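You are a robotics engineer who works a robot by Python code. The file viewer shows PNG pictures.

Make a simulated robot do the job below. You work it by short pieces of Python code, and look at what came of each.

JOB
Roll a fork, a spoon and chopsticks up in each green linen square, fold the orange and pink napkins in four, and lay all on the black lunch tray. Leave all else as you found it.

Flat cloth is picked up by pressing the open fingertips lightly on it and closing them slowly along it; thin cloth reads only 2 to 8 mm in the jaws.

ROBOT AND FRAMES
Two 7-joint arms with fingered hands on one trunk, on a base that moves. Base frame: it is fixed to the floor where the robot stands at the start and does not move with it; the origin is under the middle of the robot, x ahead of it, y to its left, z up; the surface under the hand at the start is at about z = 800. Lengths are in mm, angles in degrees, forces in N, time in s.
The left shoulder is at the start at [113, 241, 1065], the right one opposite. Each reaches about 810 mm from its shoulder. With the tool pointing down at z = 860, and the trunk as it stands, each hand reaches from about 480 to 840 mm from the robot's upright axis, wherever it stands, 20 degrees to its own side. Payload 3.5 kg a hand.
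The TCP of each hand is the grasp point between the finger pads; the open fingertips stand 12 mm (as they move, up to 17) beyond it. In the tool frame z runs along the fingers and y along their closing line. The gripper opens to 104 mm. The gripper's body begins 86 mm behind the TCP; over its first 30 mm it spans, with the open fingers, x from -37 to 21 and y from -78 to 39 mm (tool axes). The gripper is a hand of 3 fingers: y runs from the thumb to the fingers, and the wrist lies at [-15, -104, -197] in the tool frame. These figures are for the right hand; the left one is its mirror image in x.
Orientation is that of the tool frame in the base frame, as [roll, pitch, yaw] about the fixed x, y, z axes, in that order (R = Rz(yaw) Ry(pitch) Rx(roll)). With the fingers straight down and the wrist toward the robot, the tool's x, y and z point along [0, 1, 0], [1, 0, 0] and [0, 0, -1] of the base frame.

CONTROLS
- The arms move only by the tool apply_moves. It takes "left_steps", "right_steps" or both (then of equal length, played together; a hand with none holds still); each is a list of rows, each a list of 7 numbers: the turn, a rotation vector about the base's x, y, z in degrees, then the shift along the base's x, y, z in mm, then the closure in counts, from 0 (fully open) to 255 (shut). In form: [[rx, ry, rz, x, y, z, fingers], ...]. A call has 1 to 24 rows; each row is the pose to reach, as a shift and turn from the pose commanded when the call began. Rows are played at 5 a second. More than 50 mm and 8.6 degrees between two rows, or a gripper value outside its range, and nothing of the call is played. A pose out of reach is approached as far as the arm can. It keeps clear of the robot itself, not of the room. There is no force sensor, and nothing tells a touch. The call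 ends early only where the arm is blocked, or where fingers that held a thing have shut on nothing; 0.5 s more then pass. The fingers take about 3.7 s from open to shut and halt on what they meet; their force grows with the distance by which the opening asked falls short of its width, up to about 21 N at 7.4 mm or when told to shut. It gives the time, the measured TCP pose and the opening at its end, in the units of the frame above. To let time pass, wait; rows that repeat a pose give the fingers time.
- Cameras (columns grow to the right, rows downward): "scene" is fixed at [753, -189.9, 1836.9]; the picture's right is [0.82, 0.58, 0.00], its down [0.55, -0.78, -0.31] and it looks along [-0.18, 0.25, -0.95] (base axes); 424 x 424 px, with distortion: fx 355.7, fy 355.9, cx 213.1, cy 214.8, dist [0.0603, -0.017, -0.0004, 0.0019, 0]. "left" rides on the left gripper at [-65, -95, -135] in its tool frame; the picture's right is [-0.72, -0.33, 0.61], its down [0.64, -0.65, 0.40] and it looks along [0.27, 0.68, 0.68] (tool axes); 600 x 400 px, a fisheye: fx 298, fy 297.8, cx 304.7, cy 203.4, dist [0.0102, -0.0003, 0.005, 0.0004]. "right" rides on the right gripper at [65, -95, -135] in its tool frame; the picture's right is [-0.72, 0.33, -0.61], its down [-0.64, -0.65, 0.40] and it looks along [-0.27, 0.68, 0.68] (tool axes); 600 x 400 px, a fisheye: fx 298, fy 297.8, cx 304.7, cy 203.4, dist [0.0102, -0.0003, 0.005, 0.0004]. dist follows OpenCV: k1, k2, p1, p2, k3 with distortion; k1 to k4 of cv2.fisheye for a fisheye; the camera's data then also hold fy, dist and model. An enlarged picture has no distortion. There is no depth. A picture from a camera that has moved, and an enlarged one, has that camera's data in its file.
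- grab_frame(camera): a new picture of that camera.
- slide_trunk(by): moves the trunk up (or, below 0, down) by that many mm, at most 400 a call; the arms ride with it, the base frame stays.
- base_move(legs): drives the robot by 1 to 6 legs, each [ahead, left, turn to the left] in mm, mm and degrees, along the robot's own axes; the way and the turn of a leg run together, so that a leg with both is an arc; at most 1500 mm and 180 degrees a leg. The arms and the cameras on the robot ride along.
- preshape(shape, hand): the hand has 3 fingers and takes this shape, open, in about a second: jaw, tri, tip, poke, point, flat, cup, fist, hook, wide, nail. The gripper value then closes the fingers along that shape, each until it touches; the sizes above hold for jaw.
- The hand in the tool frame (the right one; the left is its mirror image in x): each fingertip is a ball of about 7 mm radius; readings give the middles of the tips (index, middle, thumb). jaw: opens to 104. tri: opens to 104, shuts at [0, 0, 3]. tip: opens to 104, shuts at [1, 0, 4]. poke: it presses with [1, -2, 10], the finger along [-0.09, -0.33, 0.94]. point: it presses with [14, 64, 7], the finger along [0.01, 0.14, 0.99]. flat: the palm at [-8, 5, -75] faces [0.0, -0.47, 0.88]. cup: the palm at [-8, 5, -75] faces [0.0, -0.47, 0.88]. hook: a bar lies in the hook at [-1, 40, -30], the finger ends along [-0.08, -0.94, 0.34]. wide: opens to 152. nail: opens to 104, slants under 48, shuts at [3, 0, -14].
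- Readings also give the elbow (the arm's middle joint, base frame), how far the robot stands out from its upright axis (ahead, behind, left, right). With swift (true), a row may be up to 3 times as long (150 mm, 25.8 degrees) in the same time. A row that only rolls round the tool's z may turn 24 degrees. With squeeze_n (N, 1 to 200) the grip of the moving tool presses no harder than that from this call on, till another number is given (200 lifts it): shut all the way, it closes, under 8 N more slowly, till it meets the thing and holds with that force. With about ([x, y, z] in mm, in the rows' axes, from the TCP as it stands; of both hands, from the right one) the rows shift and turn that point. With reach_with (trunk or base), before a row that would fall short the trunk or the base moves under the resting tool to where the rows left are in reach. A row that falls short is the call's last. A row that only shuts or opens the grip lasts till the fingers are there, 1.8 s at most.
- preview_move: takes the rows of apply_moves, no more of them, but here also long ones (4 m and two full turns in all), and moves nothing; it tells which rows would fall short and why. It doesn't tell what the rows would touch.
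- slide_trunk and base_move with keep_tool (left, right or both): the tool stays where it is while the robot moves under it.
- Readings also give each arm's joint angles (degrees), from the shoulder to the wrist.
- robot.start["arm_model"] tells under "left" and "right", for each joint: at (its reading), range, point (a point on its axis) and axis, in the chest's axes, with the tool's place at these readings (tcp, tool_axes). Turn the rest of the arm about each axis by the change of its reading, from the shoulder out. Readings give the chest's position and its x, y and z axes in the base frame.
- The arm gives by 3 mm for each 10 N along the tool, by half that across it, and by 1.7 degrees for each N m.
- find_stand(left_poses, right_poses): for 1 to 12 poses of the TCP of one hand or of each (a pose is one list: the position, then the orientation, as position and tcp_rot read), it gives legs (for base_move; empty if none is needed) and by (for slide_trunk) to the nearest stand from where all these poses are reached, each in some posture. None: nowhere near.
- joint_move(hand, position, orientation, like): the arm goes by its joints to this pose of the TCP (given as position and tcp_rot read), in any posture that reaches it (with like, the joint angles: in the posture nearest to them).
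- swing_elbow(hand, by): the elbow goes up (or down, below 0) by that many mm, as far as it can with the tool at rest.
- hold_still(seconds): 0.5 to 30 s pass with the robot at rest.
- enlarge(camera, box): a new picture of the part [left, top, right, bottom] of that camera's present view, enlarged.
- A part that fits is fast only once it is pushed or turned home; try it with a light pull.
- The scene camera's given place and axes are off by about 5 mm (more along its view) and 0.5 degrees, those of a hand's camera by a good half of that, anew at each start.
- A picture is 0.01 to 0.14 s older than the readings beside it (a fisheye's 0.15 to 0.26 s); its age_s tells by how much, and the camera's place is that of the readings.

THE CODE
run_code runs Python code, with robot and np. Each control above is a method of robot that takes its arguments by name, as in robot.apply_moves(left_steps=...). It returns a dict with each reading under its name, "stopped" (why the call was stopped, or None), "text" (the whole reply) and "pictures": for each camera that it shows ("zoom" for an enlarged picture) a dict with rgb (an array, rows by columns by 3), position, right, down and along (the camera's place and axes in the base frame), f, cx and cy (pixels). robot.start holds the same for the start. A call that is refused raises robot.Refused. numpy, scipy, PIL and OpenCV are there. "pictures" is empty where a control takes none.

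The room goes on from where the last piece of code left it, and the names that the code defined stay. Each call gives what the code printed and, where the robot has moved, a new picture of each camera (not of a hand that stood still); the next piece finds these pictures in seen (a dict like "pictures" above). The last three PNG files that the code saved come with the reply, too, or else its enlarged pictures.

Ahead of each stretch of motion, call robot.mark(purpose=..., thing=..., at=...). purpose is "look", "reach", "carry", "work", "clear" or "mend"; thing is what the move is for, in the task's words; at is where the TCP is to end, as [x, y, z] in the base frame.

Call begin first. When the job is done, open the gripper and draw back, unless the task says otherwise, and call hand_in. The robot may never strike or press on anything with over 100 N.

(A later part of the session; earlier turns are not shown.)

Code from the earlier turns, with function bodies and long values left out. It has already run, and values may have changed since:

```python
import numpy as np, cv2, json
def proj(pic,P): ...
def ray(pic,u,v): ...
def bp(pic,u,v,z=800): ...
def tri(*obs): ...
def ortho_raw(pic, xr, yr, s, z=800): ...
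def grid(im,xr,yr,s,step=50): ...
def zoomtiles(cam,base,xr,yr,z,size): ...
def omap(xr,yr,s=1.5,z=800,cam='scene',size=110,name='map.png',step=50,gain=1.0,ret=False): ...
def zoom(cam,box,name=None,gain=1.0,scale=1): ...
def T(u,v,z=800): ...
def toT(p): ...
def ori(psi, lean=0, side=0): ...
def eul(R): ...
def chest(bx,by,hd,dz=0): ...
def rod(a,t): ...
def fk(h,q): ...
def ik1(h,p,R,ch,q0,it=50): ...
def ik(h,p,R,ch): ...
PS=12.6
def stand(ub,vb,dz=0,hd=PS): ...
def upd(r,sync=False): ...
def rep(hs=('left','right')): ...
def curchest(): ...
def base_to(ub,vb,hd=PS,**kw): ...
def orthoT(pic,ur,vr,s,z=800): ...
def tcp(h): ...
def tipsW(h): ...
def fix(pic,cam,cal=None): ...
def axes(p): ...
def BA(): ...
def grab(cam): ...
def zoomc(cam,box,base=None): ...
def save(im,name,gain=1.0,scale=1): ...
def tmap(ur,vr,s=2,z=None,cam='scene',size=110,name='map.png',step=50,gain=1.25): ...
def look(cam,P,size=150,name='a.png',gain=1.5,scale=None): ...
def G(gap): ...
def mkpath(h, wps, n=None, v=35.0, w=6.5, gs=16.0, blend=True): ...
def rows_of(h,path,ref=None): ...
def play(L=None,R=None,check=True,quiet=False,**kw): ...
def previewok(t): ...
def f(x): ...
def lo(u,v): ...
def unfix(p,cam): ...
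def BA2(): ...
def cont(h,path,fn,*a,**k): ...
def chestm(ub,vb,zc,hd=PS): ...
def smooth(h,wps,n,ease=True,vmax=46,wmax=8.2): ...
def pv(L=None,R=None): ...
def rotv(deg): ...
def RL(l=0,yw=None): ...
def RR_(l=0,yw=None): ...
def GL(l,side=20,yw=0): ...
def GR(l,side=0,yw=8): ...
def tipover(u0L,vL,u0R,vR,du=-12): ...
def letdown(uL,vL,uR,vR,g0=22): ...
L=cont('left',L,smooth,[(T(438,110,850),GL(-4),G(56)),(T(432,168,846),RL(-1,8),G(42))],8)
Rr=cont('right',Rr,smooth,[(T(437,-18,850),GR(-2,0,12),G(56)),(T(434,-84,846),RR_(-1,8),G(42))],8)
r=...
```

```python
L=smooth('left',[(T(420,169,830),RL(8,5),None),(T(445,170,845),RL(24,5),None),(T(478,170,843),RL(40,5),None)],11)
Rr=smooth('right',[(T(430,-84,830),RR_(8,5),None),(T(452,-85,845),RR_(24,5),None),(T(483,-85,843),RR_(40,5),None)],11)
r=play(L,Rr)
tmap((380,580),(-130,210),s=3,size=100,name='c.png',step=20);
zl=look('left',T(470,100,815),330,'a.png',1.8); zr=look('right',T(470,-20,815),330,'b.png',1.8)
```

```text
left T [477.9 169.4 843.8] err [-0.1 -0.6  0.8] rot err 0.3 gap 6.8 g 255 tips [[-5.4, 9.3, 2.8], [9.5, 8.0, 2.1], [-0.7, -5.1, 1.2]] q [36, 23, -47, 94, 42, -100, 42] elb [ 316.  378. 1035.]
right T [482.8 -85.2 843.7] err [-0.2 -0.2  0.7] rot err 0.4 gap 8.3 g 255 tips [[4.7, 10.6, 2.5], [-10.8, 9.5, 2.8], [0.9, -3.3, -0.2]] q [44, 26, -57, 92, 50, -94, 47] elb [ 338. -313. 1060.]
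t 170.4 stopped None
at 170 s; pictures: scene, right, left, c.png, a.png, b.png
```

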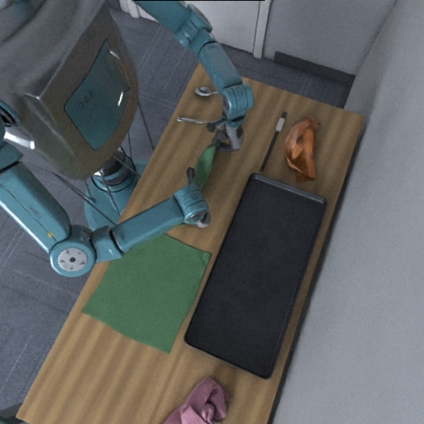

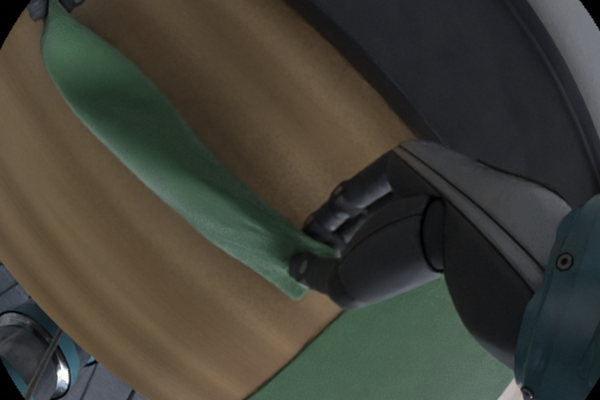

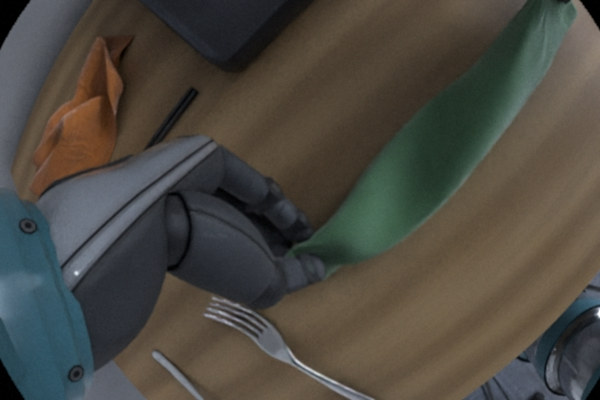

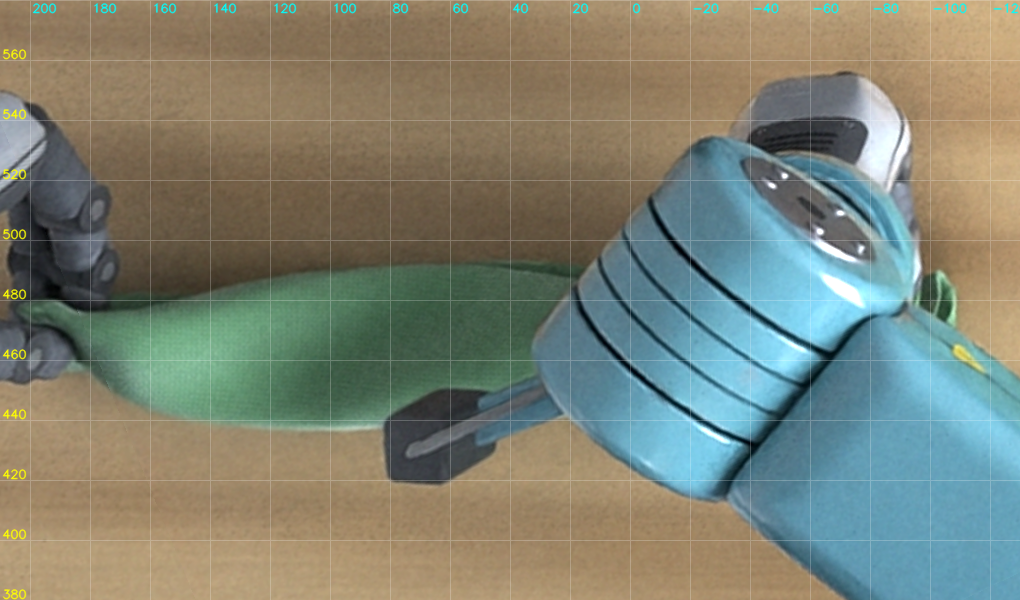

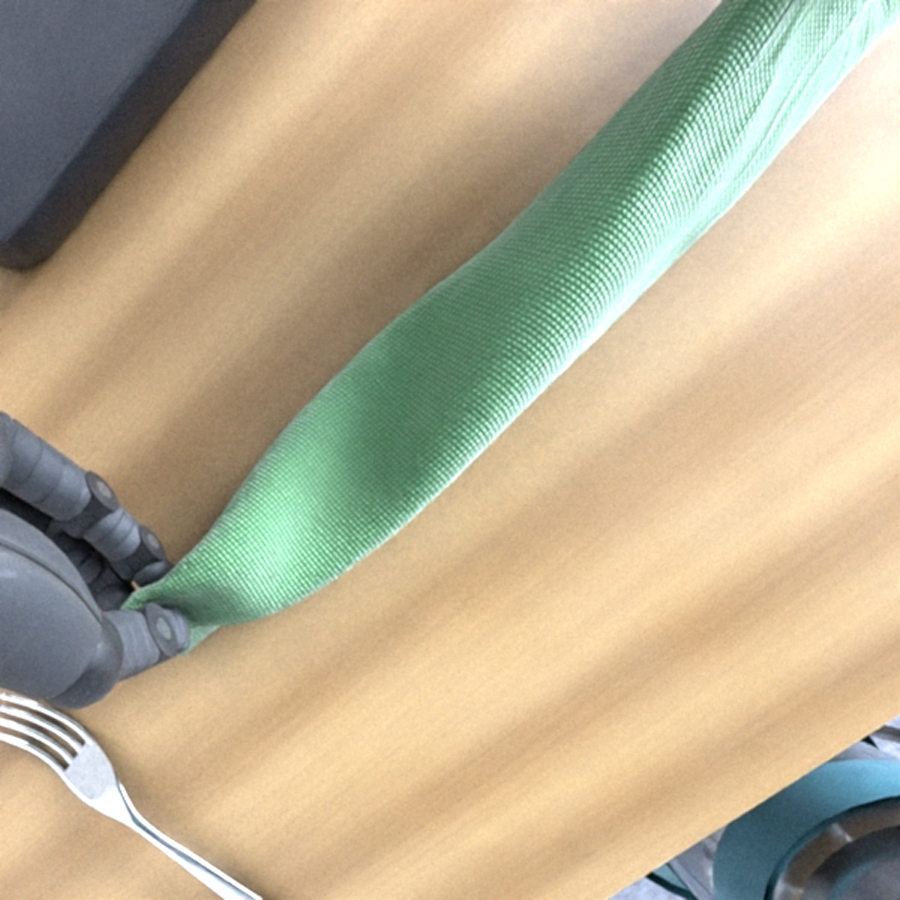

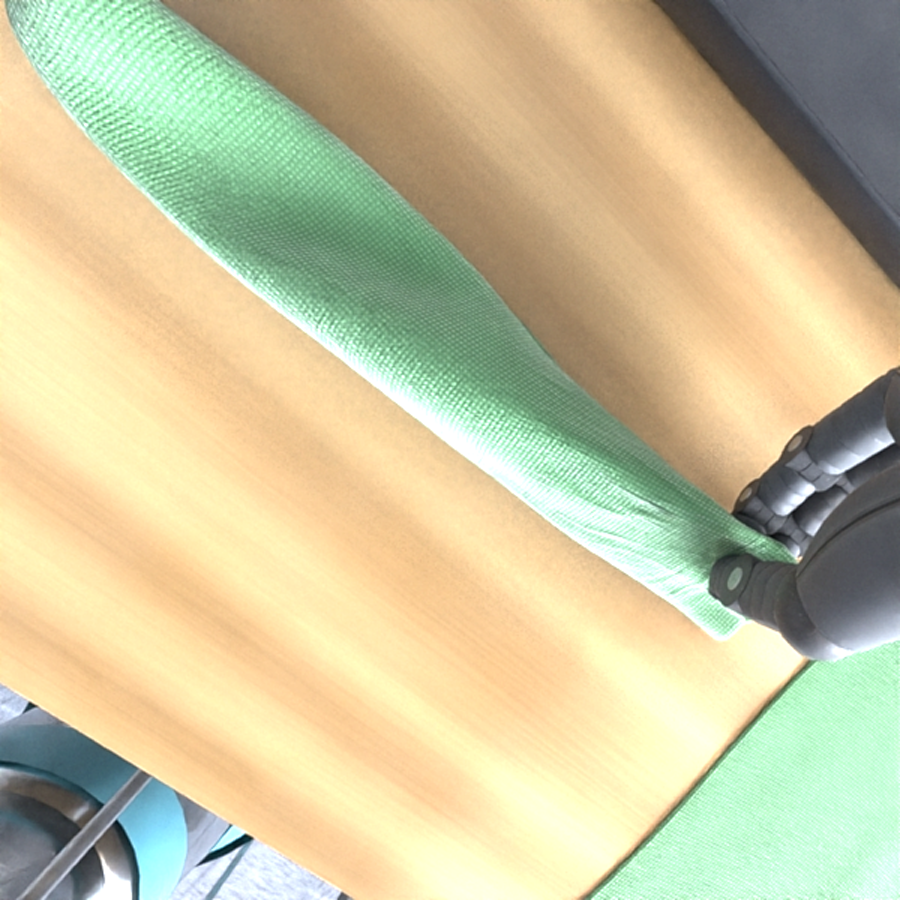

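```python
L=smooth('left',[(T(492,158,836),RL(44,5),None),(T(499,136,827),RL(44,5),None)],7)
Rr=smooth('right',[(T(497,-97,836),RR_(44,5),None),(T(503,-118,827),RR_(44,5),None)],7)
r=play(L,Rr)
robot.mark(purpose='clear',thing='first roll',at=T(510,200,880).tolist())
L=mkpath('left',[(T(505,137,829),RL(36,5),G(30),6)]); Rr=mkpath('right',[(T(509,-119,829),RR_(36,5),G(30),6)])
L=cont('left',L,smooth,[(T(512,175,845),RL(28,8),G(36)),(T(500,260,900),ori(PS-20,5),G(36))],8)
Rr=cont('right',Rr,smooth,[(T(516,-156,848),RR_(28,6),G(36)),(T(540,-160,920),ori(PS+5,5),G(34))],8)
if r: r=play(L,Rr)
tmap((400,580),(-170,190),s=3,size=100,name='c.png',step=20);
zl=look('left',T(480,100,815),250,'a.png',1.8); zr=look('right',T(480,-60,815),250,'b.png',1.8)
```

```text
left T [498.9 136.7 827.2] err [-0.1  0.7  0.2] rot err 0.3 gap 6.8 g 255 tips [[-5.4, 9.3, 2.8], [9.5, 8.0, 2.1], [-0.7, -5.1, 1.2]] q [41, 14, -49, 78, 42, -98, 39] elb [ 342.  333. 1041.]
right T [ 503.  -118.   826.7] err [-0.   0.  -0.3] rot err 0.5 gap 8.3 g 255 tips [[4.7, 10.6, 2.5], [-10.8, 9.5, 2.8], [0.9, -3.3, -0.2]] q [45, 26, -56, 81, 53, -92, 38] elb [ 344. -313. 1066.]
t 172.3 stopped None
left T [500.  260.3 900.1] err [0.  0.3 0.1] rot err 0.1 gap 33.8 g 167 tips [[-6.4, 25.1, 3.9], [10.8, 24.7, 3.8], [-0.3, -24.9, 3.0]] q [22, 52, -39, 125, 34, -71, 33] elb [ 231.  508. 1084.]
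right T [ 539.8 -159.8  920.4] err [-0.2  0.2  0.4] rot err 0.2 gap 33.5 g 172 tips [[5.4, 23.5, 4.2], [-10.5, 24.4, 3.4], [0.1, -24.6, 2.4]] q [38, 47, -52, 121, 30, -81, 53] elb [ 288. -404. 1092.]
t 176.3 stopped None
at 176 s; pictures: scene, right, left, c.png, a.png, b.png
```

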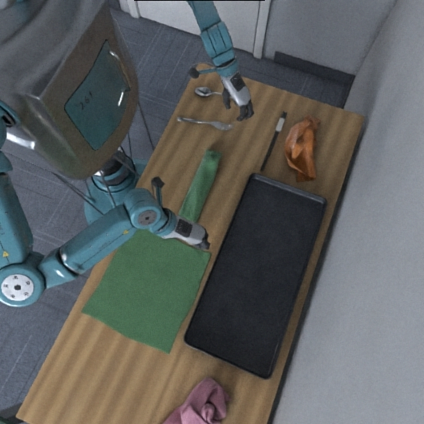

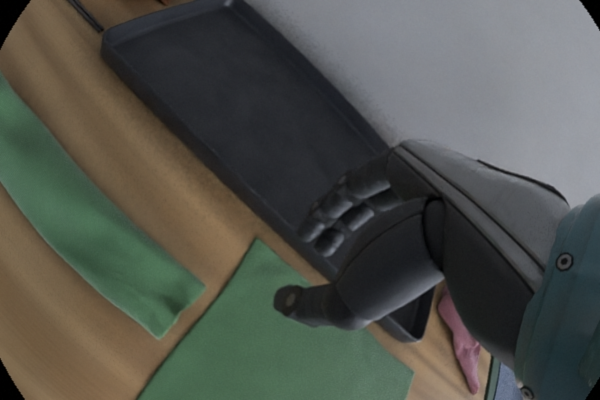

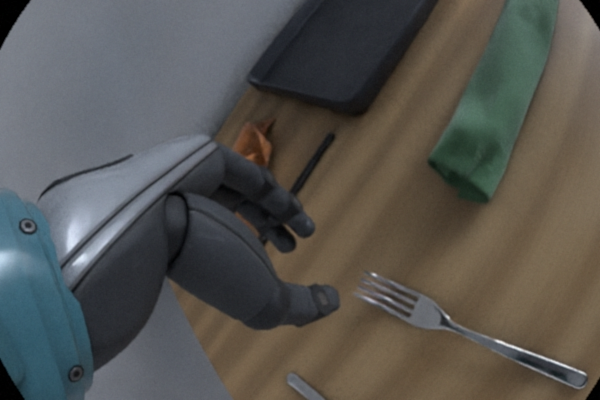

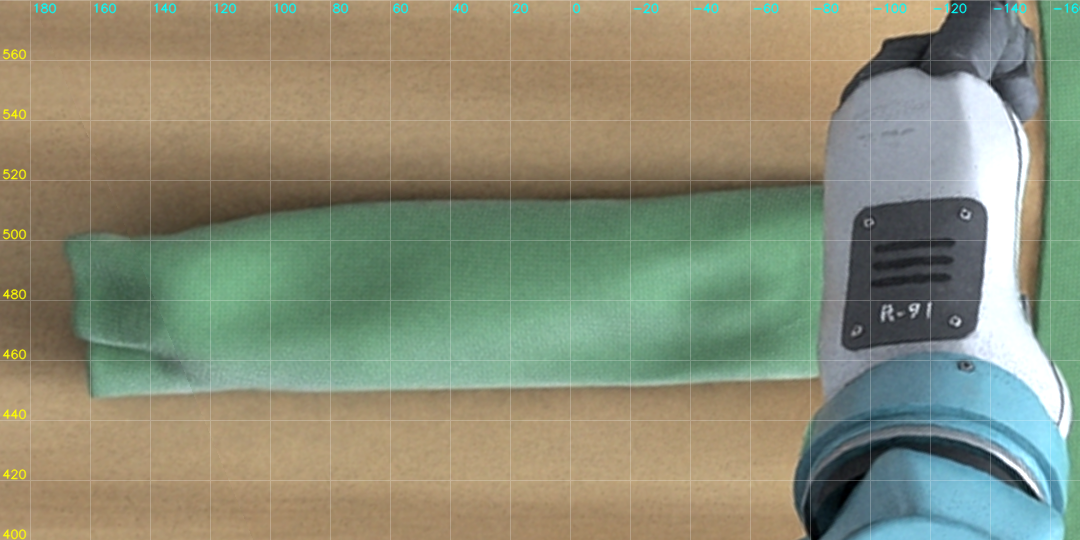

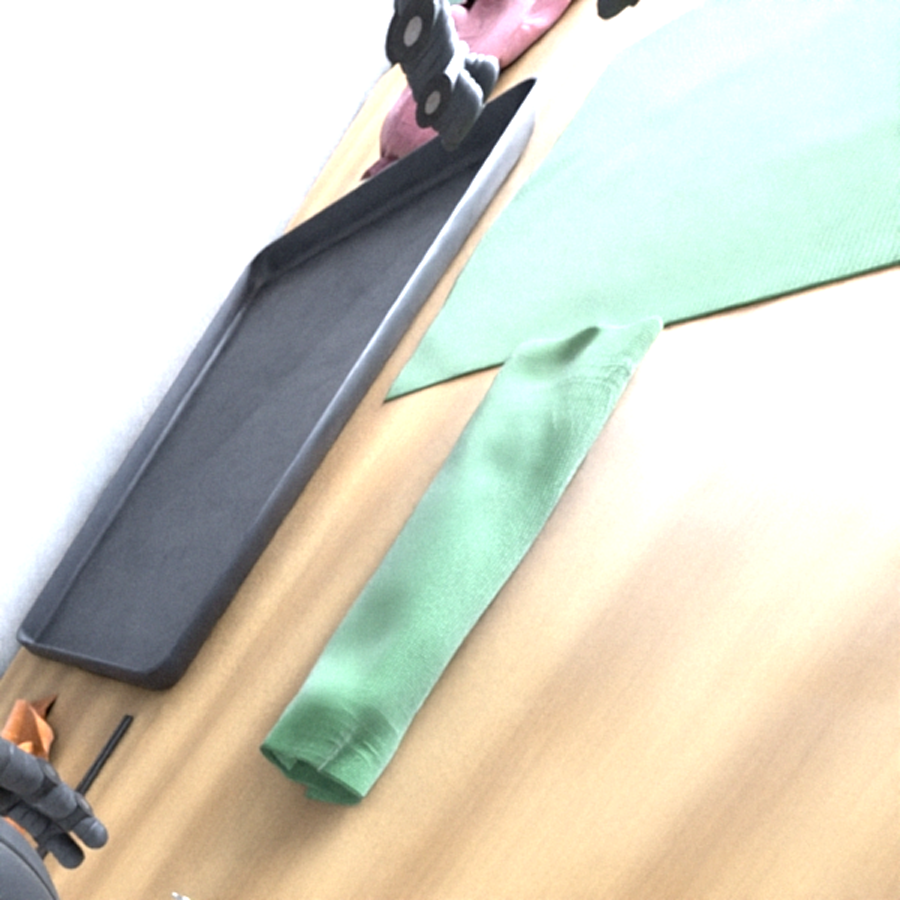

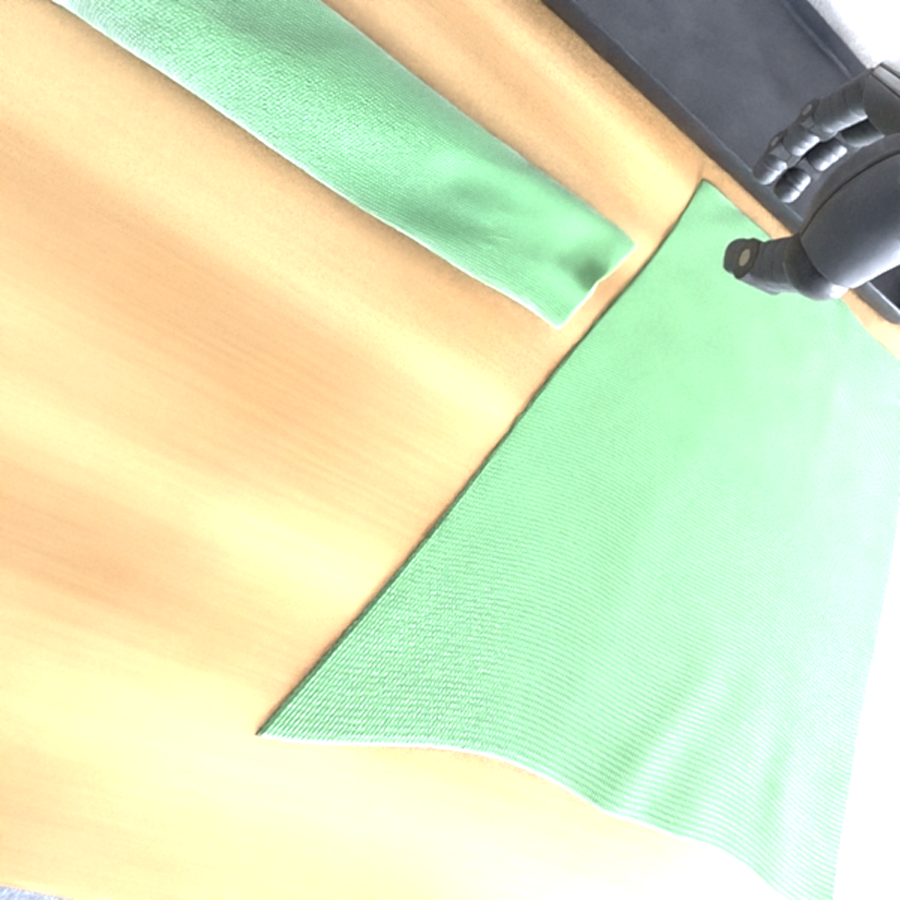

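```python
zl=look('left',T(475,162,812),70,'a.png',2.0)
tmap((300,540),(200,420),s=4,size=72,name='b.png',step=20,z=812);
tmap((300,540),(200,420),s=4,cam='left',size=0,name='c.png',step=20,z=812,gain=1.8);
print(toT(grab('left')['position']))
```

```text
[ 396.74569007  228.64663268 1040.5983947 ]
at 176 s; pictures: a.png, b.png, c.png
```

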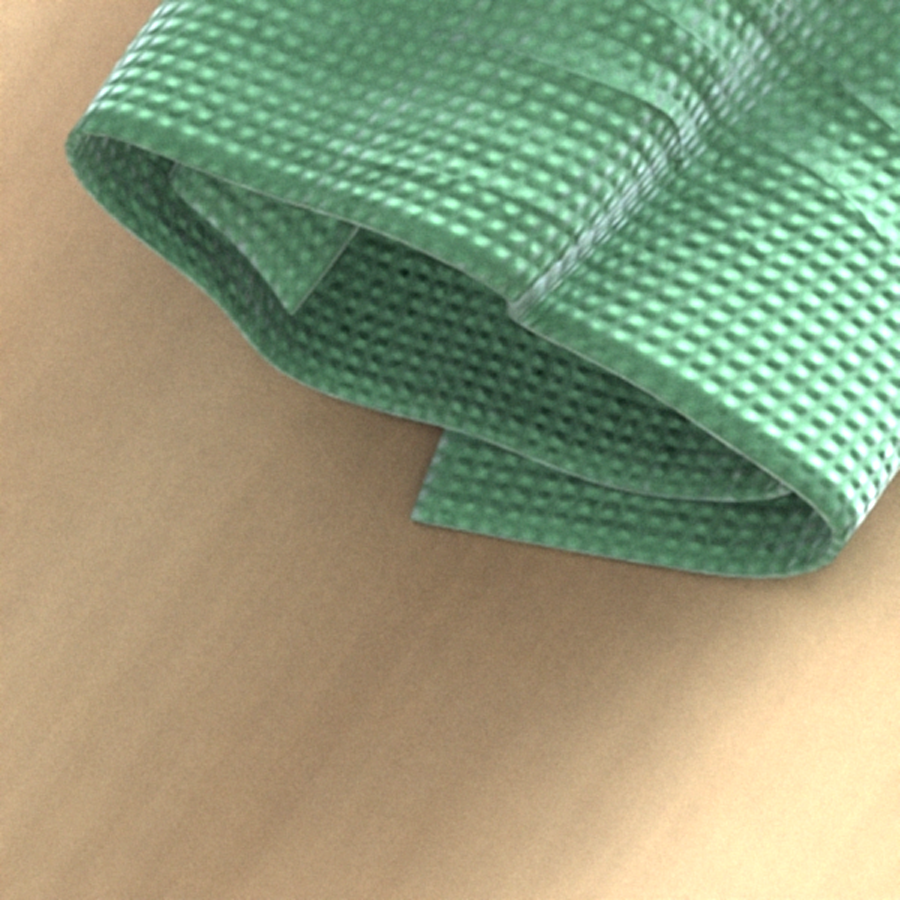

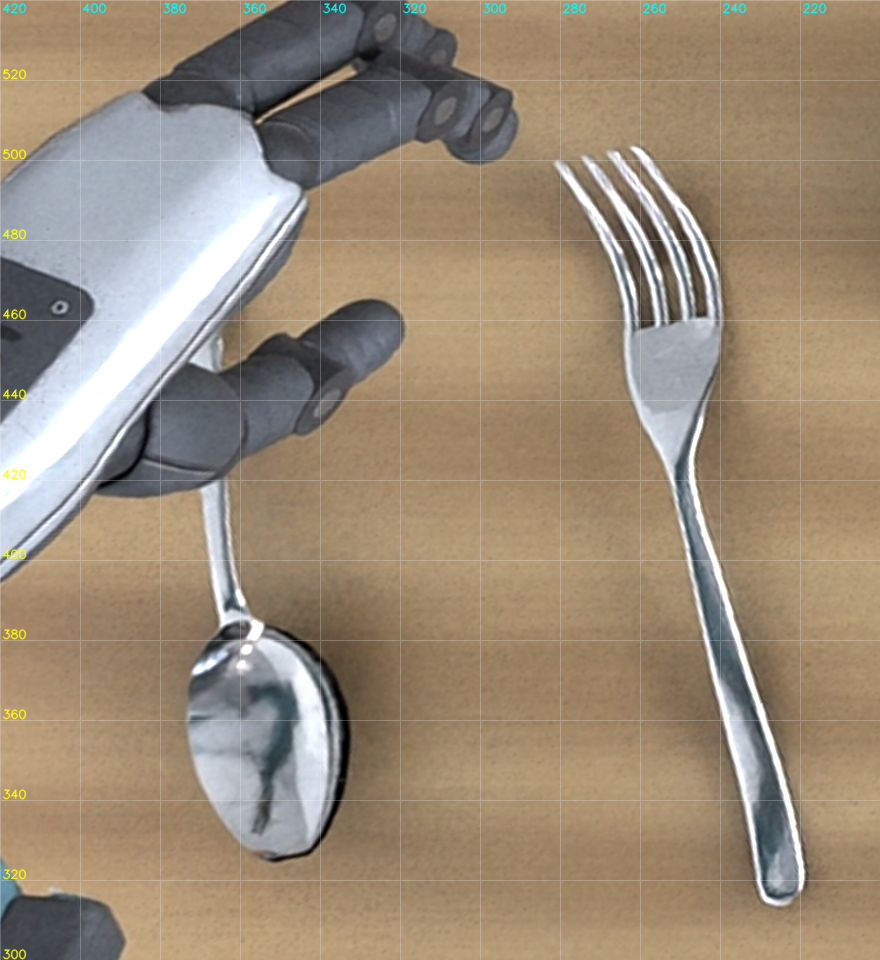

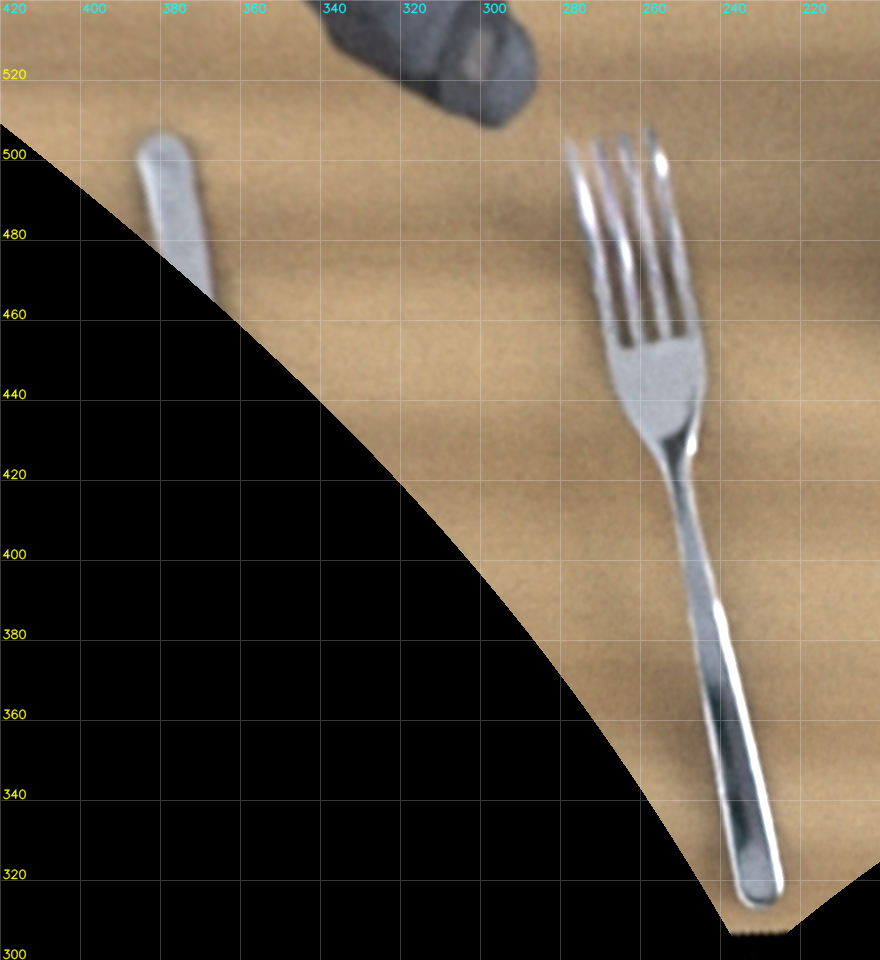

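```python
robot.mark(purpose='reach',thing='spoon',at=T(398,361.5,820).tolist())
r=play(smooth('left',[(T(410,352,865),ori(-58,-3),G(26)),(T(398,361.5,838),ori(-66,-4),G(22))],11))
tmap((330,530),(320,420),s=5,cam='left',size=200,name='c.png',step=10,z=816,gain=1.7);
zs=look('scene',T(398,361,816),72,'a.png',1.5)
```

```text
left T [398.2 361.2 838.4] err [ 0.2 -0.3  0.4] rot err 0.1 gap 23.4 g 201 tips [[-6.4, 18.2, 4.6], [11.9, 17.6, 3.9], [0.2, -18.5, 3.2]] q [8, 77, -41, 106, 113, -41, -83] elb [ 176.  570. 1184.]
t 179.0 stopped None
at 179 s; pictures: scene, left, c.png, a.png
```

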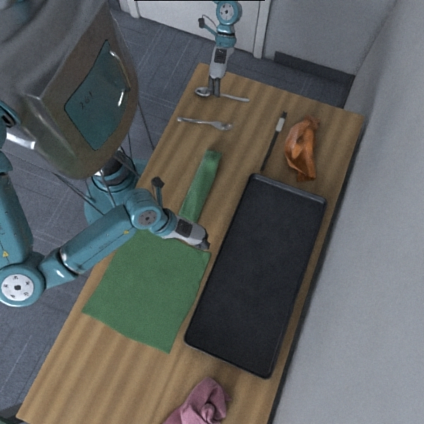

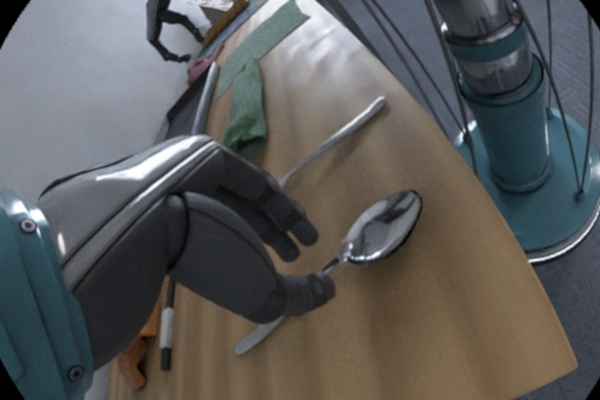

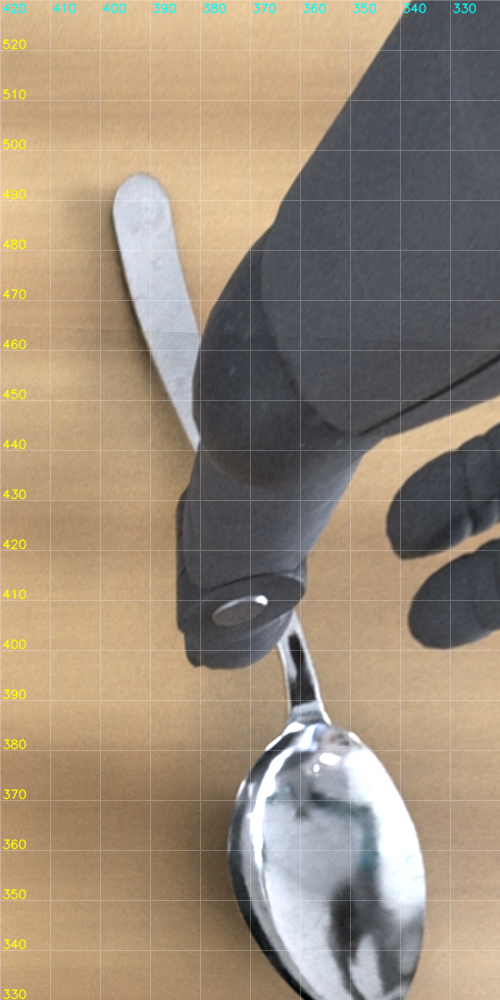

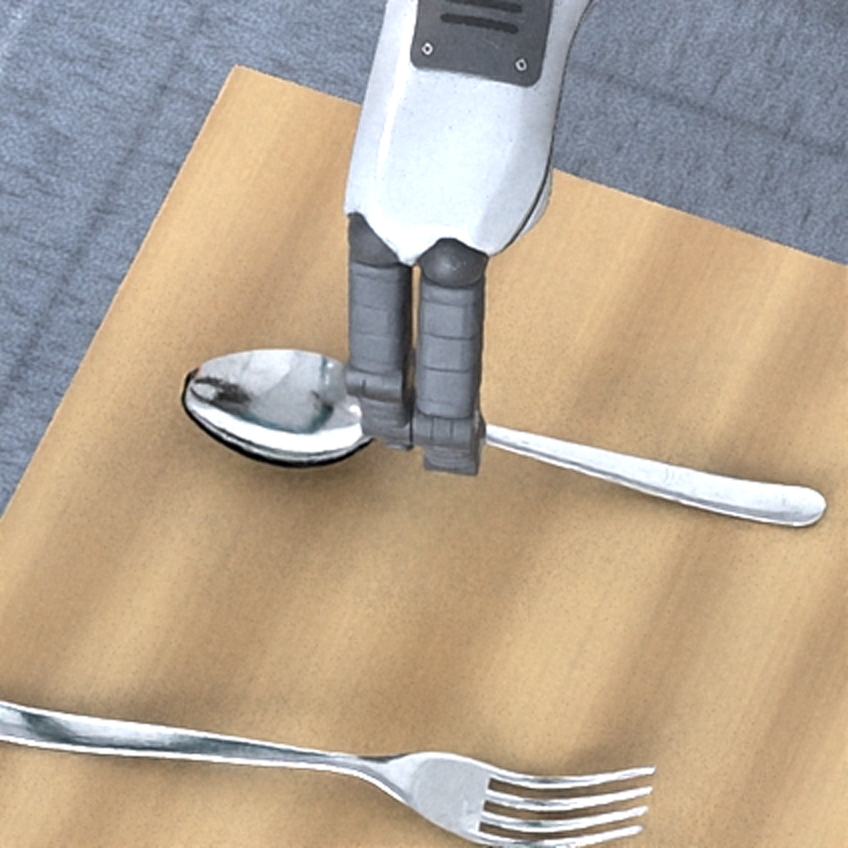

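```python
r=play(mkpath('left',[(T(399,361,820.2),ori(-66,-5),G(16),4),(None,None,255,1),(None,None,255,2)]),squeeze_n=7)
robot.mark(purpose='carry',thing='spoon',at=T(430,-320,822).tolist())
if r: r=play(mkpath('left',[(T(399,361,842),None,None,4)]))
zl=look('left',tcp('left')[0],280,'b.png',1.6)
zs=look('scene',tcp('left')[0]+T(15,0,0),80,'a.png',1.5)
```

```text
left T [398.9 361.  820.8] err [-0.1 -0.   0.6] rot err 0.2 gap 2.2 g 255 tips [[-4.9, 9.2, 3.9], [11.2, 7.5, 3.9], [0.3, -8.0, 3.4]] q [7, 74, -41, 103, 114, -41, -87] elb [ 175.  566. 1168.]
t 181.8 stopped None
left T [398.6 361.2 841.8] err [-0.4  0.2 -0.2] rot err 0.1 gap 2.2 g 255 tips [[-4.9, 9.2, 3.9], [11.2, 7.5, 3.9], [0.3, -8.0, 3.4]] q [6, 78, -40, 106, 116, -41, -85] elb [ 175.  572. 1186.]
t 183.0 stopped None
at 183 s; pictures: scene, left, b.png, a.png
```

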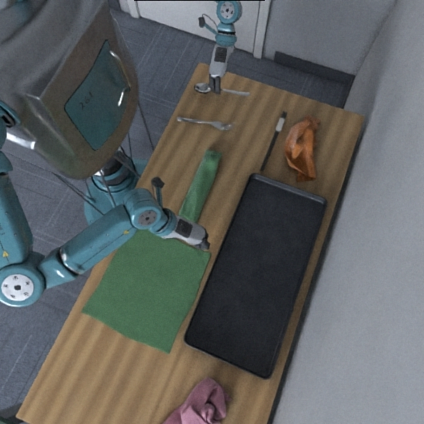

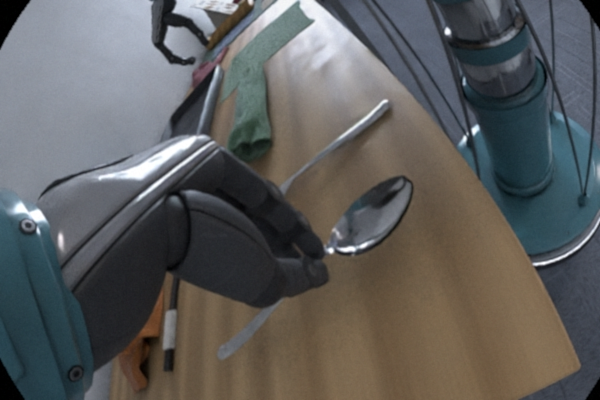

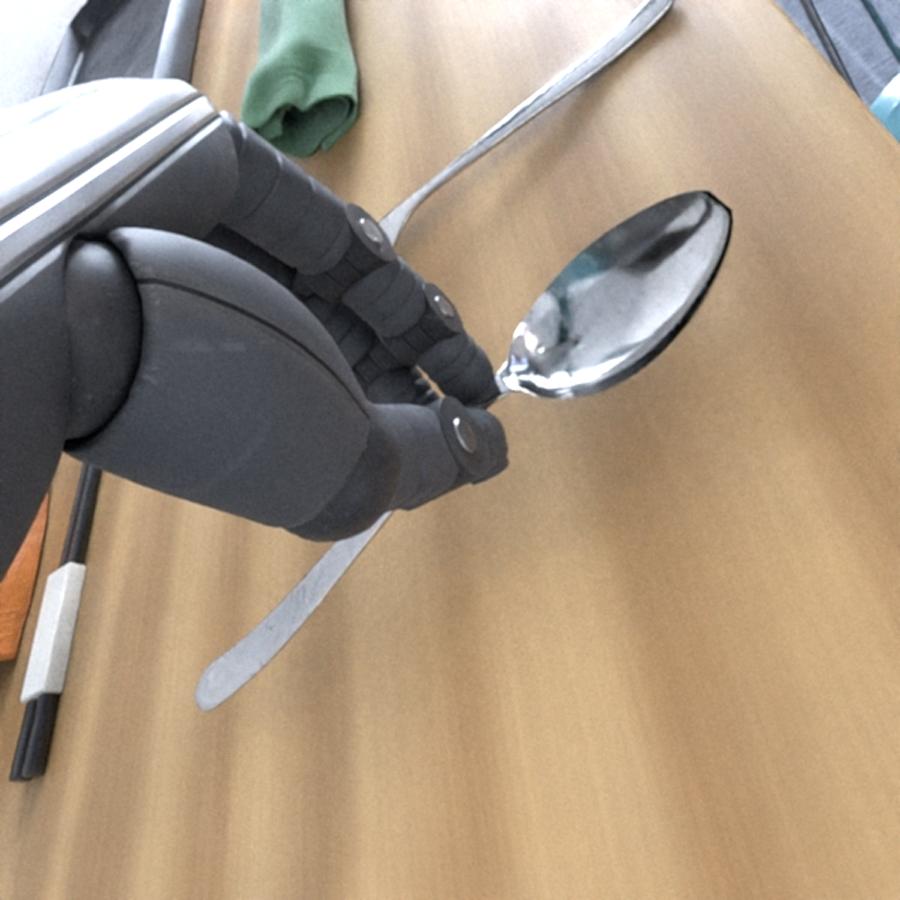

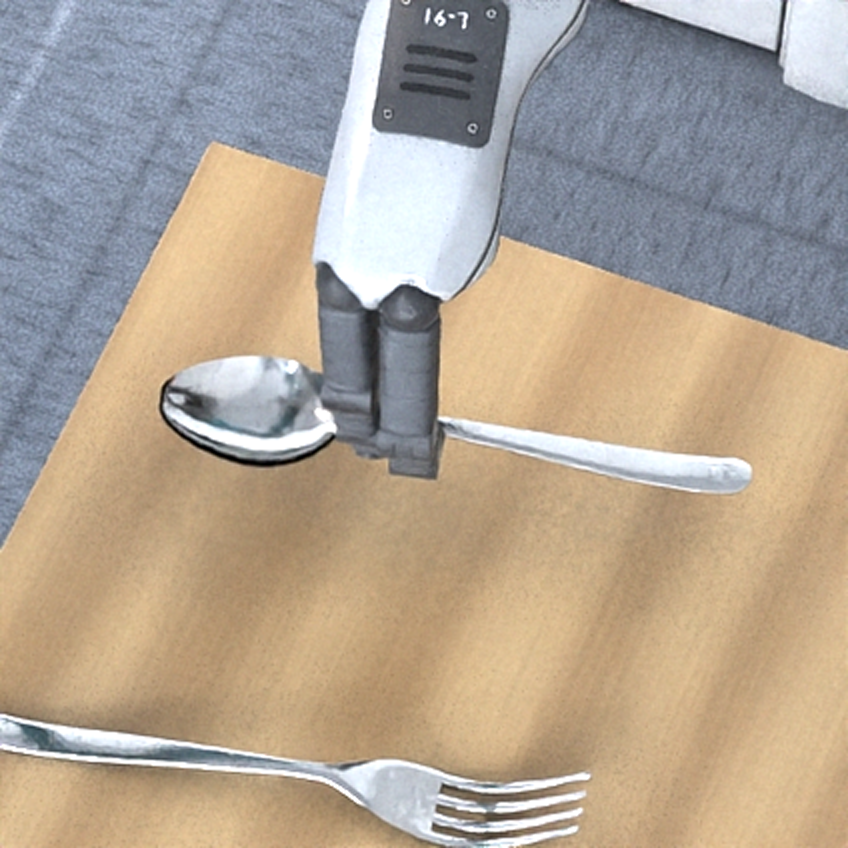

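```python
pl_=grab('left'); p0,R0=tcp('left')
for n,a,b in[('hend',(750,477),(221,357)),('tip',(165,397),(407,178))]:
    p,e=tri((zs,a[0]/2,a[1]/2),(pl_,*b)); print(n,np.round(R0.T@(p-p0),1),e)
tt=[('spPut',T(432,-317,822),ori(PS,-5)),('fork',T(410,246,815),ori(113,-5)),('fPut',T(432,-302,830),ori(PS,-5)),('A',T(644,335,811),ori(PS,-3)),('APut',T(452,-247,820),ori(PS+5,-3))]
for ub,vb,zc in[(96,-185,1270),(96,-210,1270),(110,-200,1250),(110,-220,1240)]:
    print(ub,vb,zc,[ (n,*[round(float(a)) for a in ik('left',p,R,chestm(ub,vb,zc))[1:4]]) for n,p,R in tt])
```

```text
hend [115.2 -13.3  19. ] [0.2, 0.2]
tip [-73.2   2.4   7.2] [0.9, 0.9]
96 -185 1270 [('spPut', 0, 12, 2), ('fork', 0, 9, 6), ('fPut', 0, 15, 2), ('A', 0, 47, 4), ('APut', 0, 22, 6)]
96 -210 1270 [('spPut', 0, 17, 2), ('fork', 0, 11, 6), ('fPut', 0, 19, 2), ('A', 0, 37, 4), ('APut', 0, 23, 2)]
110 -200 1250 [('spPut', 0, 14, 2), ('fork', 0, 9, 6), ('fPut', 0, 16, 2), ('A', 0, 55, 4), ('APut', 0, 19, 2)]
110 -220 1240 [('spPut', 0, 17, 2), ('fork', 0, 11, 6), ('fPut', 0, 15, 6), ('A', 0, 52, 4), ('APut', 0, 20, 2)]
at 183 s; pictures: none, as the robot has not moved
```

```python
robot.mark(purpose='carry',thing='spoon',at=T(432,-317,823).tolist())
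r=play(smooth('left',[(T(420,330,872),ori(-52,-5),None),(T(470,170,885),ori(8.2,-5),None)],13),smooth('right',[(T(500,-270,910),ori(PS+8,0,-8),None)],13),quiet=True)
r=base_to(96,-215)
r=play(smooth('left',[(T(440,-290,865),ori(8.2,-5),None),(T(432,-317,845),None,None),(T(432,-317,826),None,None)],13))
if r: r=play(mkpath('left',[(T(432,-317,823.5),None,None,1),(None,None,G(22),1)]))
robot.mark(purpose='reach',thing='fork',at=T(410,246,815).tolist())
if r: r=play(smooth('left',[(T(432,-315,855),None,None),(T(470,-40,890),ori(55,-3),None),(T(420,230,865),ori(108,-4),None),(T(410,247,838),ori(112.5,-5),G(22))],24))
tmap((300,630),(-480,-130),s=2.6,size=100,name='b.png',step=20);
tmap((300,530),(200,300),s=5,cam='left',size=200,name='c.png',step=10,z=811,gain=1.7);
```

```text
STOP t: 185.5
left_position: [393.9, 326.0, 883.5]
left_tcp_rot: [175.1, 0.0, 78.6]
left_finger_gap: 0.0
left_shape: jaw
left_fingertips: [[-5.7, 5.4, 4.1], [11.2, 3.1, 3.6], [0.3, -6.0, 3.3]]
left_joint angles: [3.9, 52.2, -35.3, 133.6, 17.0, -58.9, 35.1]
left_elbow: [55.0, 534.0, 1070.0]
right_position: [550.1, -126.4, 912.0]
right_tcp_rot: [-178.8, -6.3, 109.7]
right_finger_gap: 33.5
right_shape: jaw
right_fingertips: [[5.4, 23.5, 4.2], [-10.5, 24.4, 3.4], [0.1, -24.6, 2.4]]
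right_joint angles: [24.1, 69.6, -44.2, 124.2, 37.9, -52.9, 51.2]
right_elbow: [308.0, -419.0, 1158.0]
left joints allow a turn about the tool's z of: [270.0, -90.0]
right joints allow a turn about the tool's z of: [120.0, -210.0]
trunk travel left (down, up): [-364.0, 390.0]
robot x, y, heading: [85.0, 61.3, 12.7]
stands out: [470.0, 240.0, 540.0, 590.0]
chest position: [117.6, 67.3, 1269.7]
chest axes: [[0.9728, 0.21
left T [455.5 232.2 883.5] err [-14.5  62.2  -1.5] rot err 19.6 gap 0.0 g 255 tips [[-5.7, 5.4, 4.1], [11.2, 3.1, 3.6], [0.3, -6.0, 3.3]] q [4, 52, -35, 134, 17, -59, 35] elb [ 170.  509. 1070.]
right T [ 509.3 -243.4  912. ] err [ 9.3 26.6  2. ] rot err 2.2 gap 33.5 g 172 tips [[5.4, 23.5, 4.2], [-10.5, 24.4, 3.4], [0.1, -24.6, 2.4]] q [24, 70, -44, 124, 38, -53, 51] elb [ 209. -476. 1158.]
t 185.5 stopped stopped in row 10 (left hand): the held thing left the tool; the commanded pose is now the measured one
base [  98.6 -219.3] 12.5 stopped None
left T [ 431.9 -317.5  825.5] err [-0.1 -0.5 -0.5] rot err 0.2 gap 0.0 g 255 tips [[-5.7, 5.4, 4.1], [11.2, 3.1, 3.6], [0.3, -6.0, 3.3]] q [22, -3, -74, 95, -24, -87, 70] elb [243. -23. 983.]
t 190.6 stopped None
left T [ 431.8 -317.3  823.6] err [-0.2 -0.3  0.1] rot err 0.2 gap 20.5 g 201 tips [[-6.1, 17.3, 3.9], [10.5, 18.1, 3.9], [0.3, -18.2, 3.4]] q [23, -2, -76, 94, -23, -88, 71] elb [248. -21. 985.]
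t 191.7 stopped None
left T [409.9 246.6 838. ] err [-0.1 -0.4 -0. ] rot err 0.1 gap 21.2 g 201 tips [[-6.1, 17.3, 3.9], [10.5, 18.1, 3.9], [0.6, -18.9, 2.8]] q [-2, 12, 12, 111, -30, -105, 81] elb [144.  88. 973.]
t 196.9 stopped None
at 197 s; pictures: scene, right, left, b.png, c.png
```

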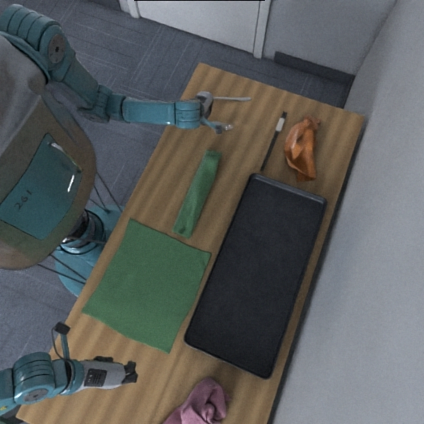

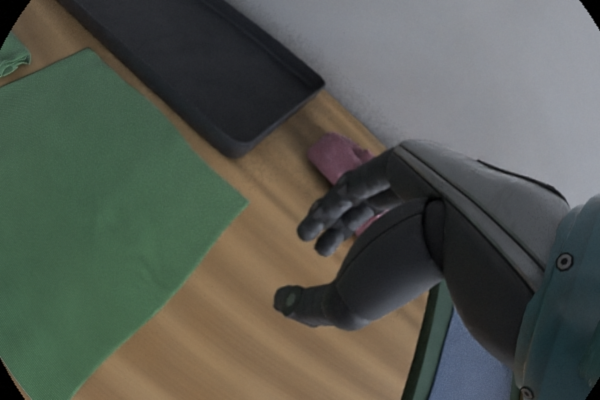

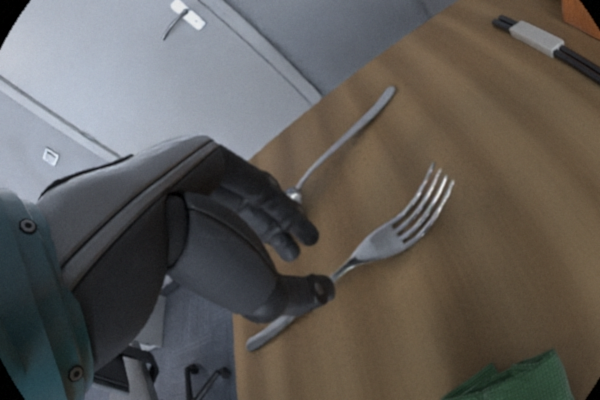

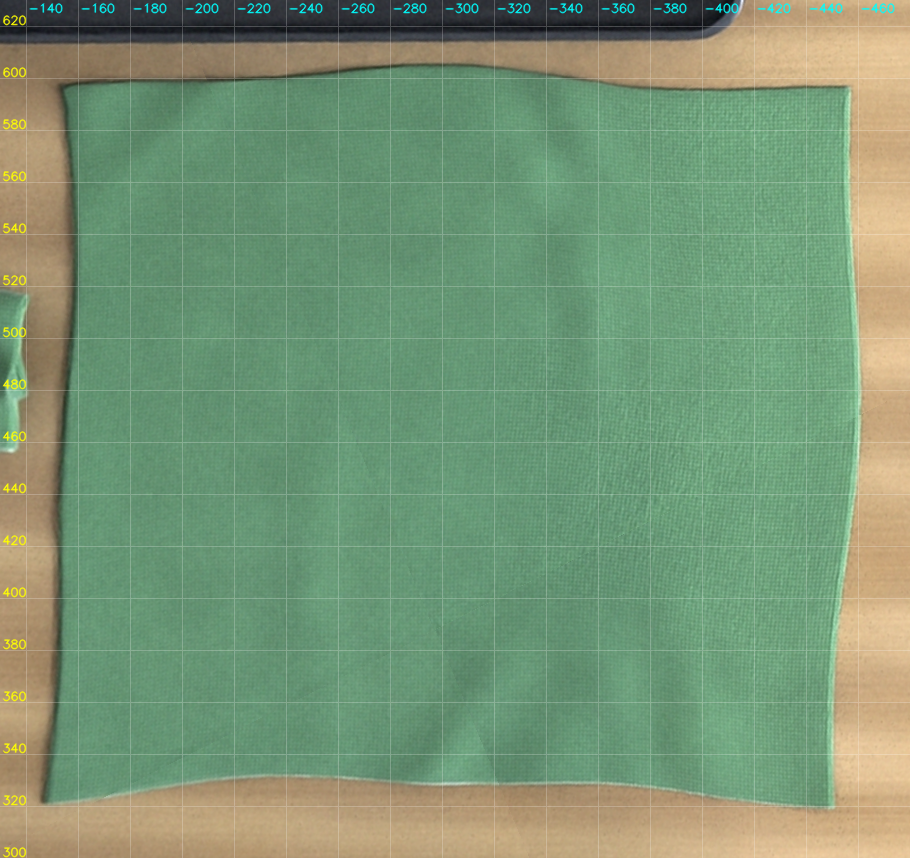

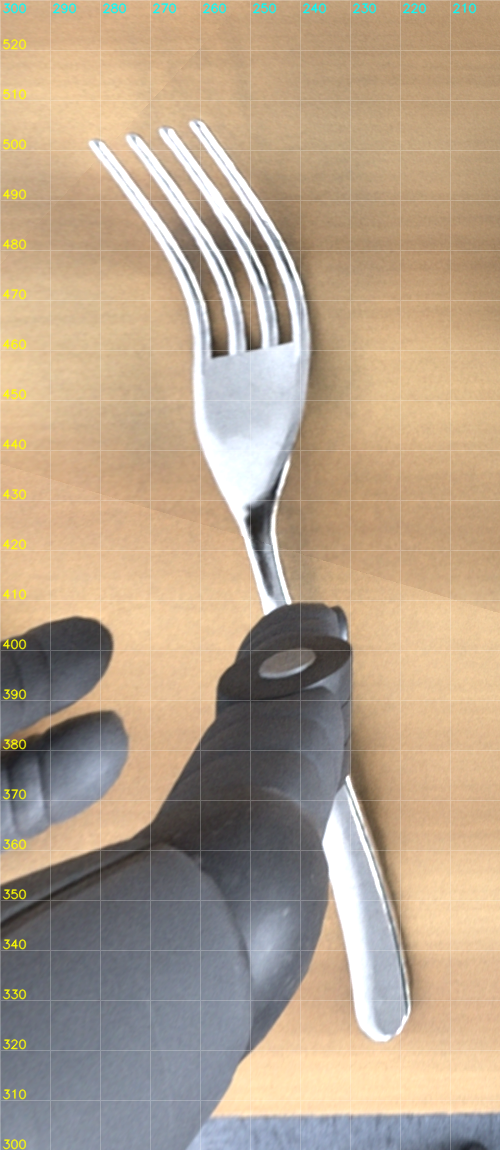

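```python
class Halt(Exception): pass
_play=play
def play(*a,**k):
    r=_play(*a,**k)
    if r is None: raise Halt('stopped')
    return r
tmap((300,580),(220,470),s=3.5,size=72,name='b.png',step=20,z=802);
tmap((300,580),(220,470),s=3.5,cam='left',size=200,name='c.png',step=20,z=802,gain=1.7);
print(toT(grab('left')['position']))
```

```text
[494.59494697 152.30209955 961.71694432]
at 197 s; pictures: b.png, c.png
```

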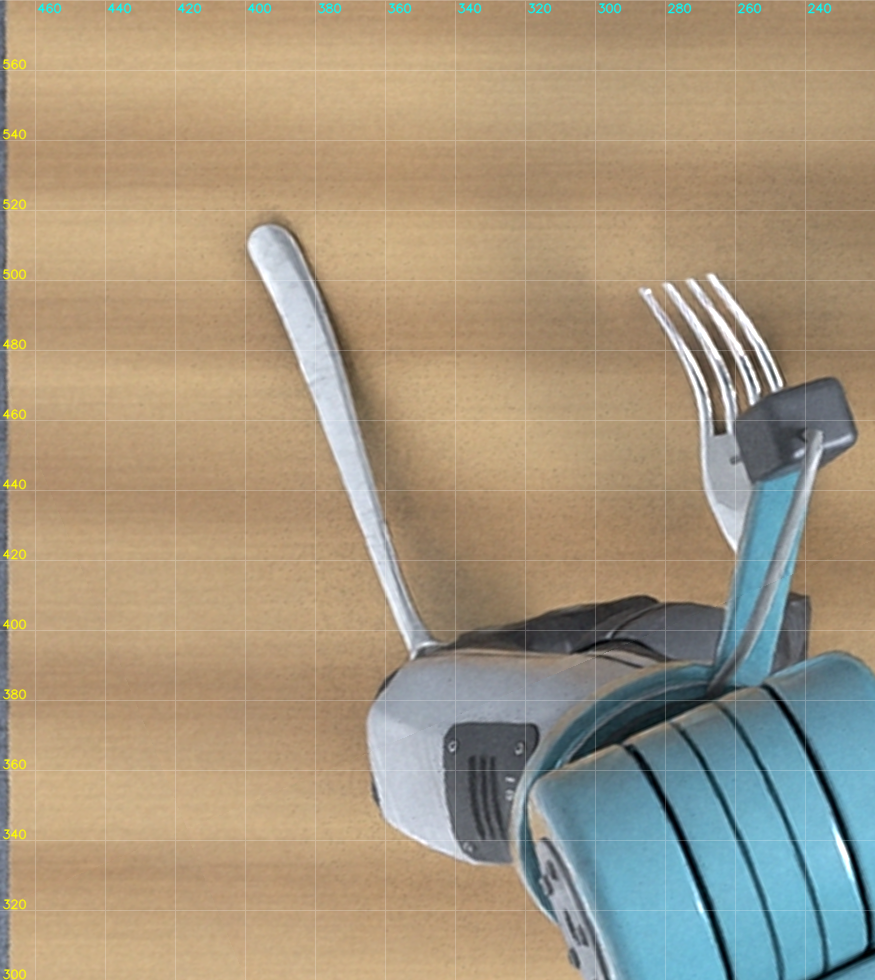

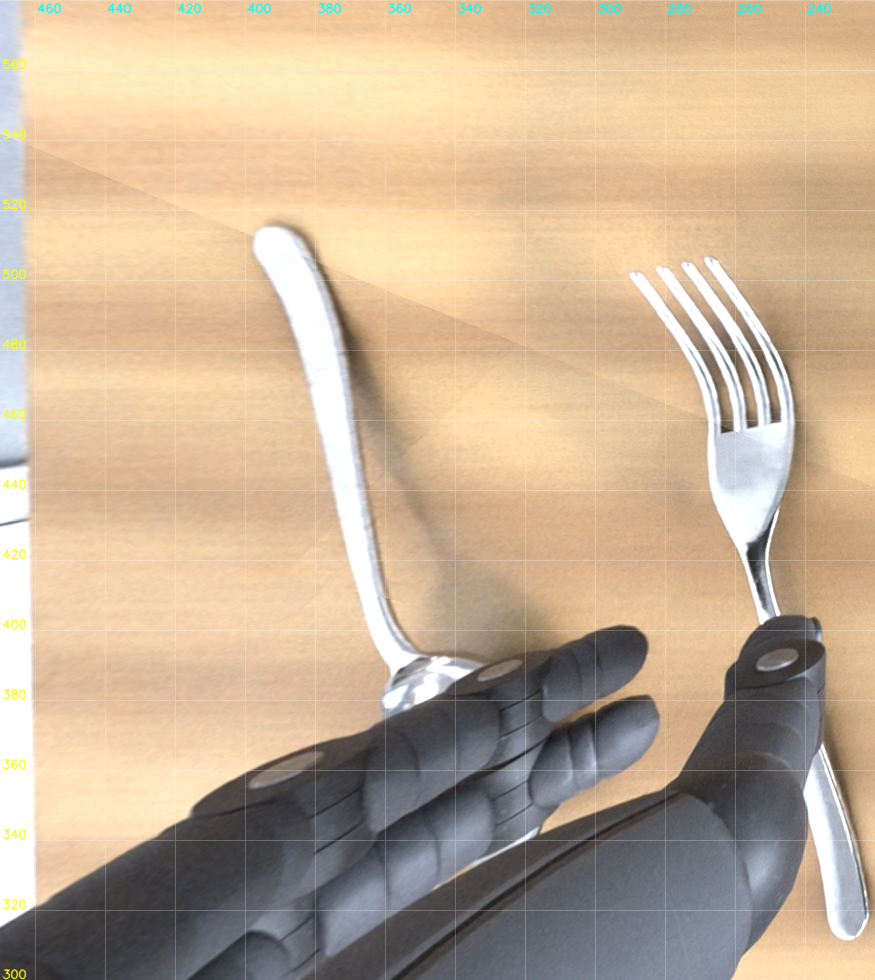

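```python
robot.mark(purpose='reach',thing='fork',at=T(412.5,247.7,813).tolist())
r=play(mkpath('left',[(T(412.5,247.7,824),ori(113.2,-5),G(19),2),(T(412.5,247.7,813.2),None,G(17),3),(None,None,255,1),(None,None,255,2)]),squeeze_n=8)
robot.mark(purpose='carry',thing='fork',at=T(432,-302,818).tolist())
r=play(mkpath('left',[(T(412.5,245,838),None,None,4)]))
zl=look('left',tcp('left')[0],300,'b.png',1.6)
zs=look('scene',tcp('left')[0],80,'a.png',1.5)
```

```text
left T [412.3 248.  813.5] err [-0.2  0.3  0.3] rot err 0.1 gap 3.2 g 255 tips [[-6.8, 6.0, 4.4], [10.9, 7.7, 2.8], [0.3, -10.8, 2.9]] q [-1, 11, 11, 106, -31, -101, 84] elb [145.  82. 971.]
t 199.8 stopped None
left T [412.5 244.9 838.7] err [-0.  -0.1  0.7] rot err 0.1 gap 3.2 g 255 tips [[-6.8, 6.0, 4.4], [10.9, 7.7, 2.8], [0.3, -10.8, 2.9]] q [-1, 12, 11, 111, -30, -105, 82] elb [148.  88. 973.]
t 201.2 stopped None
at 201 s; pictures: scene, left, b.png, a.png
```

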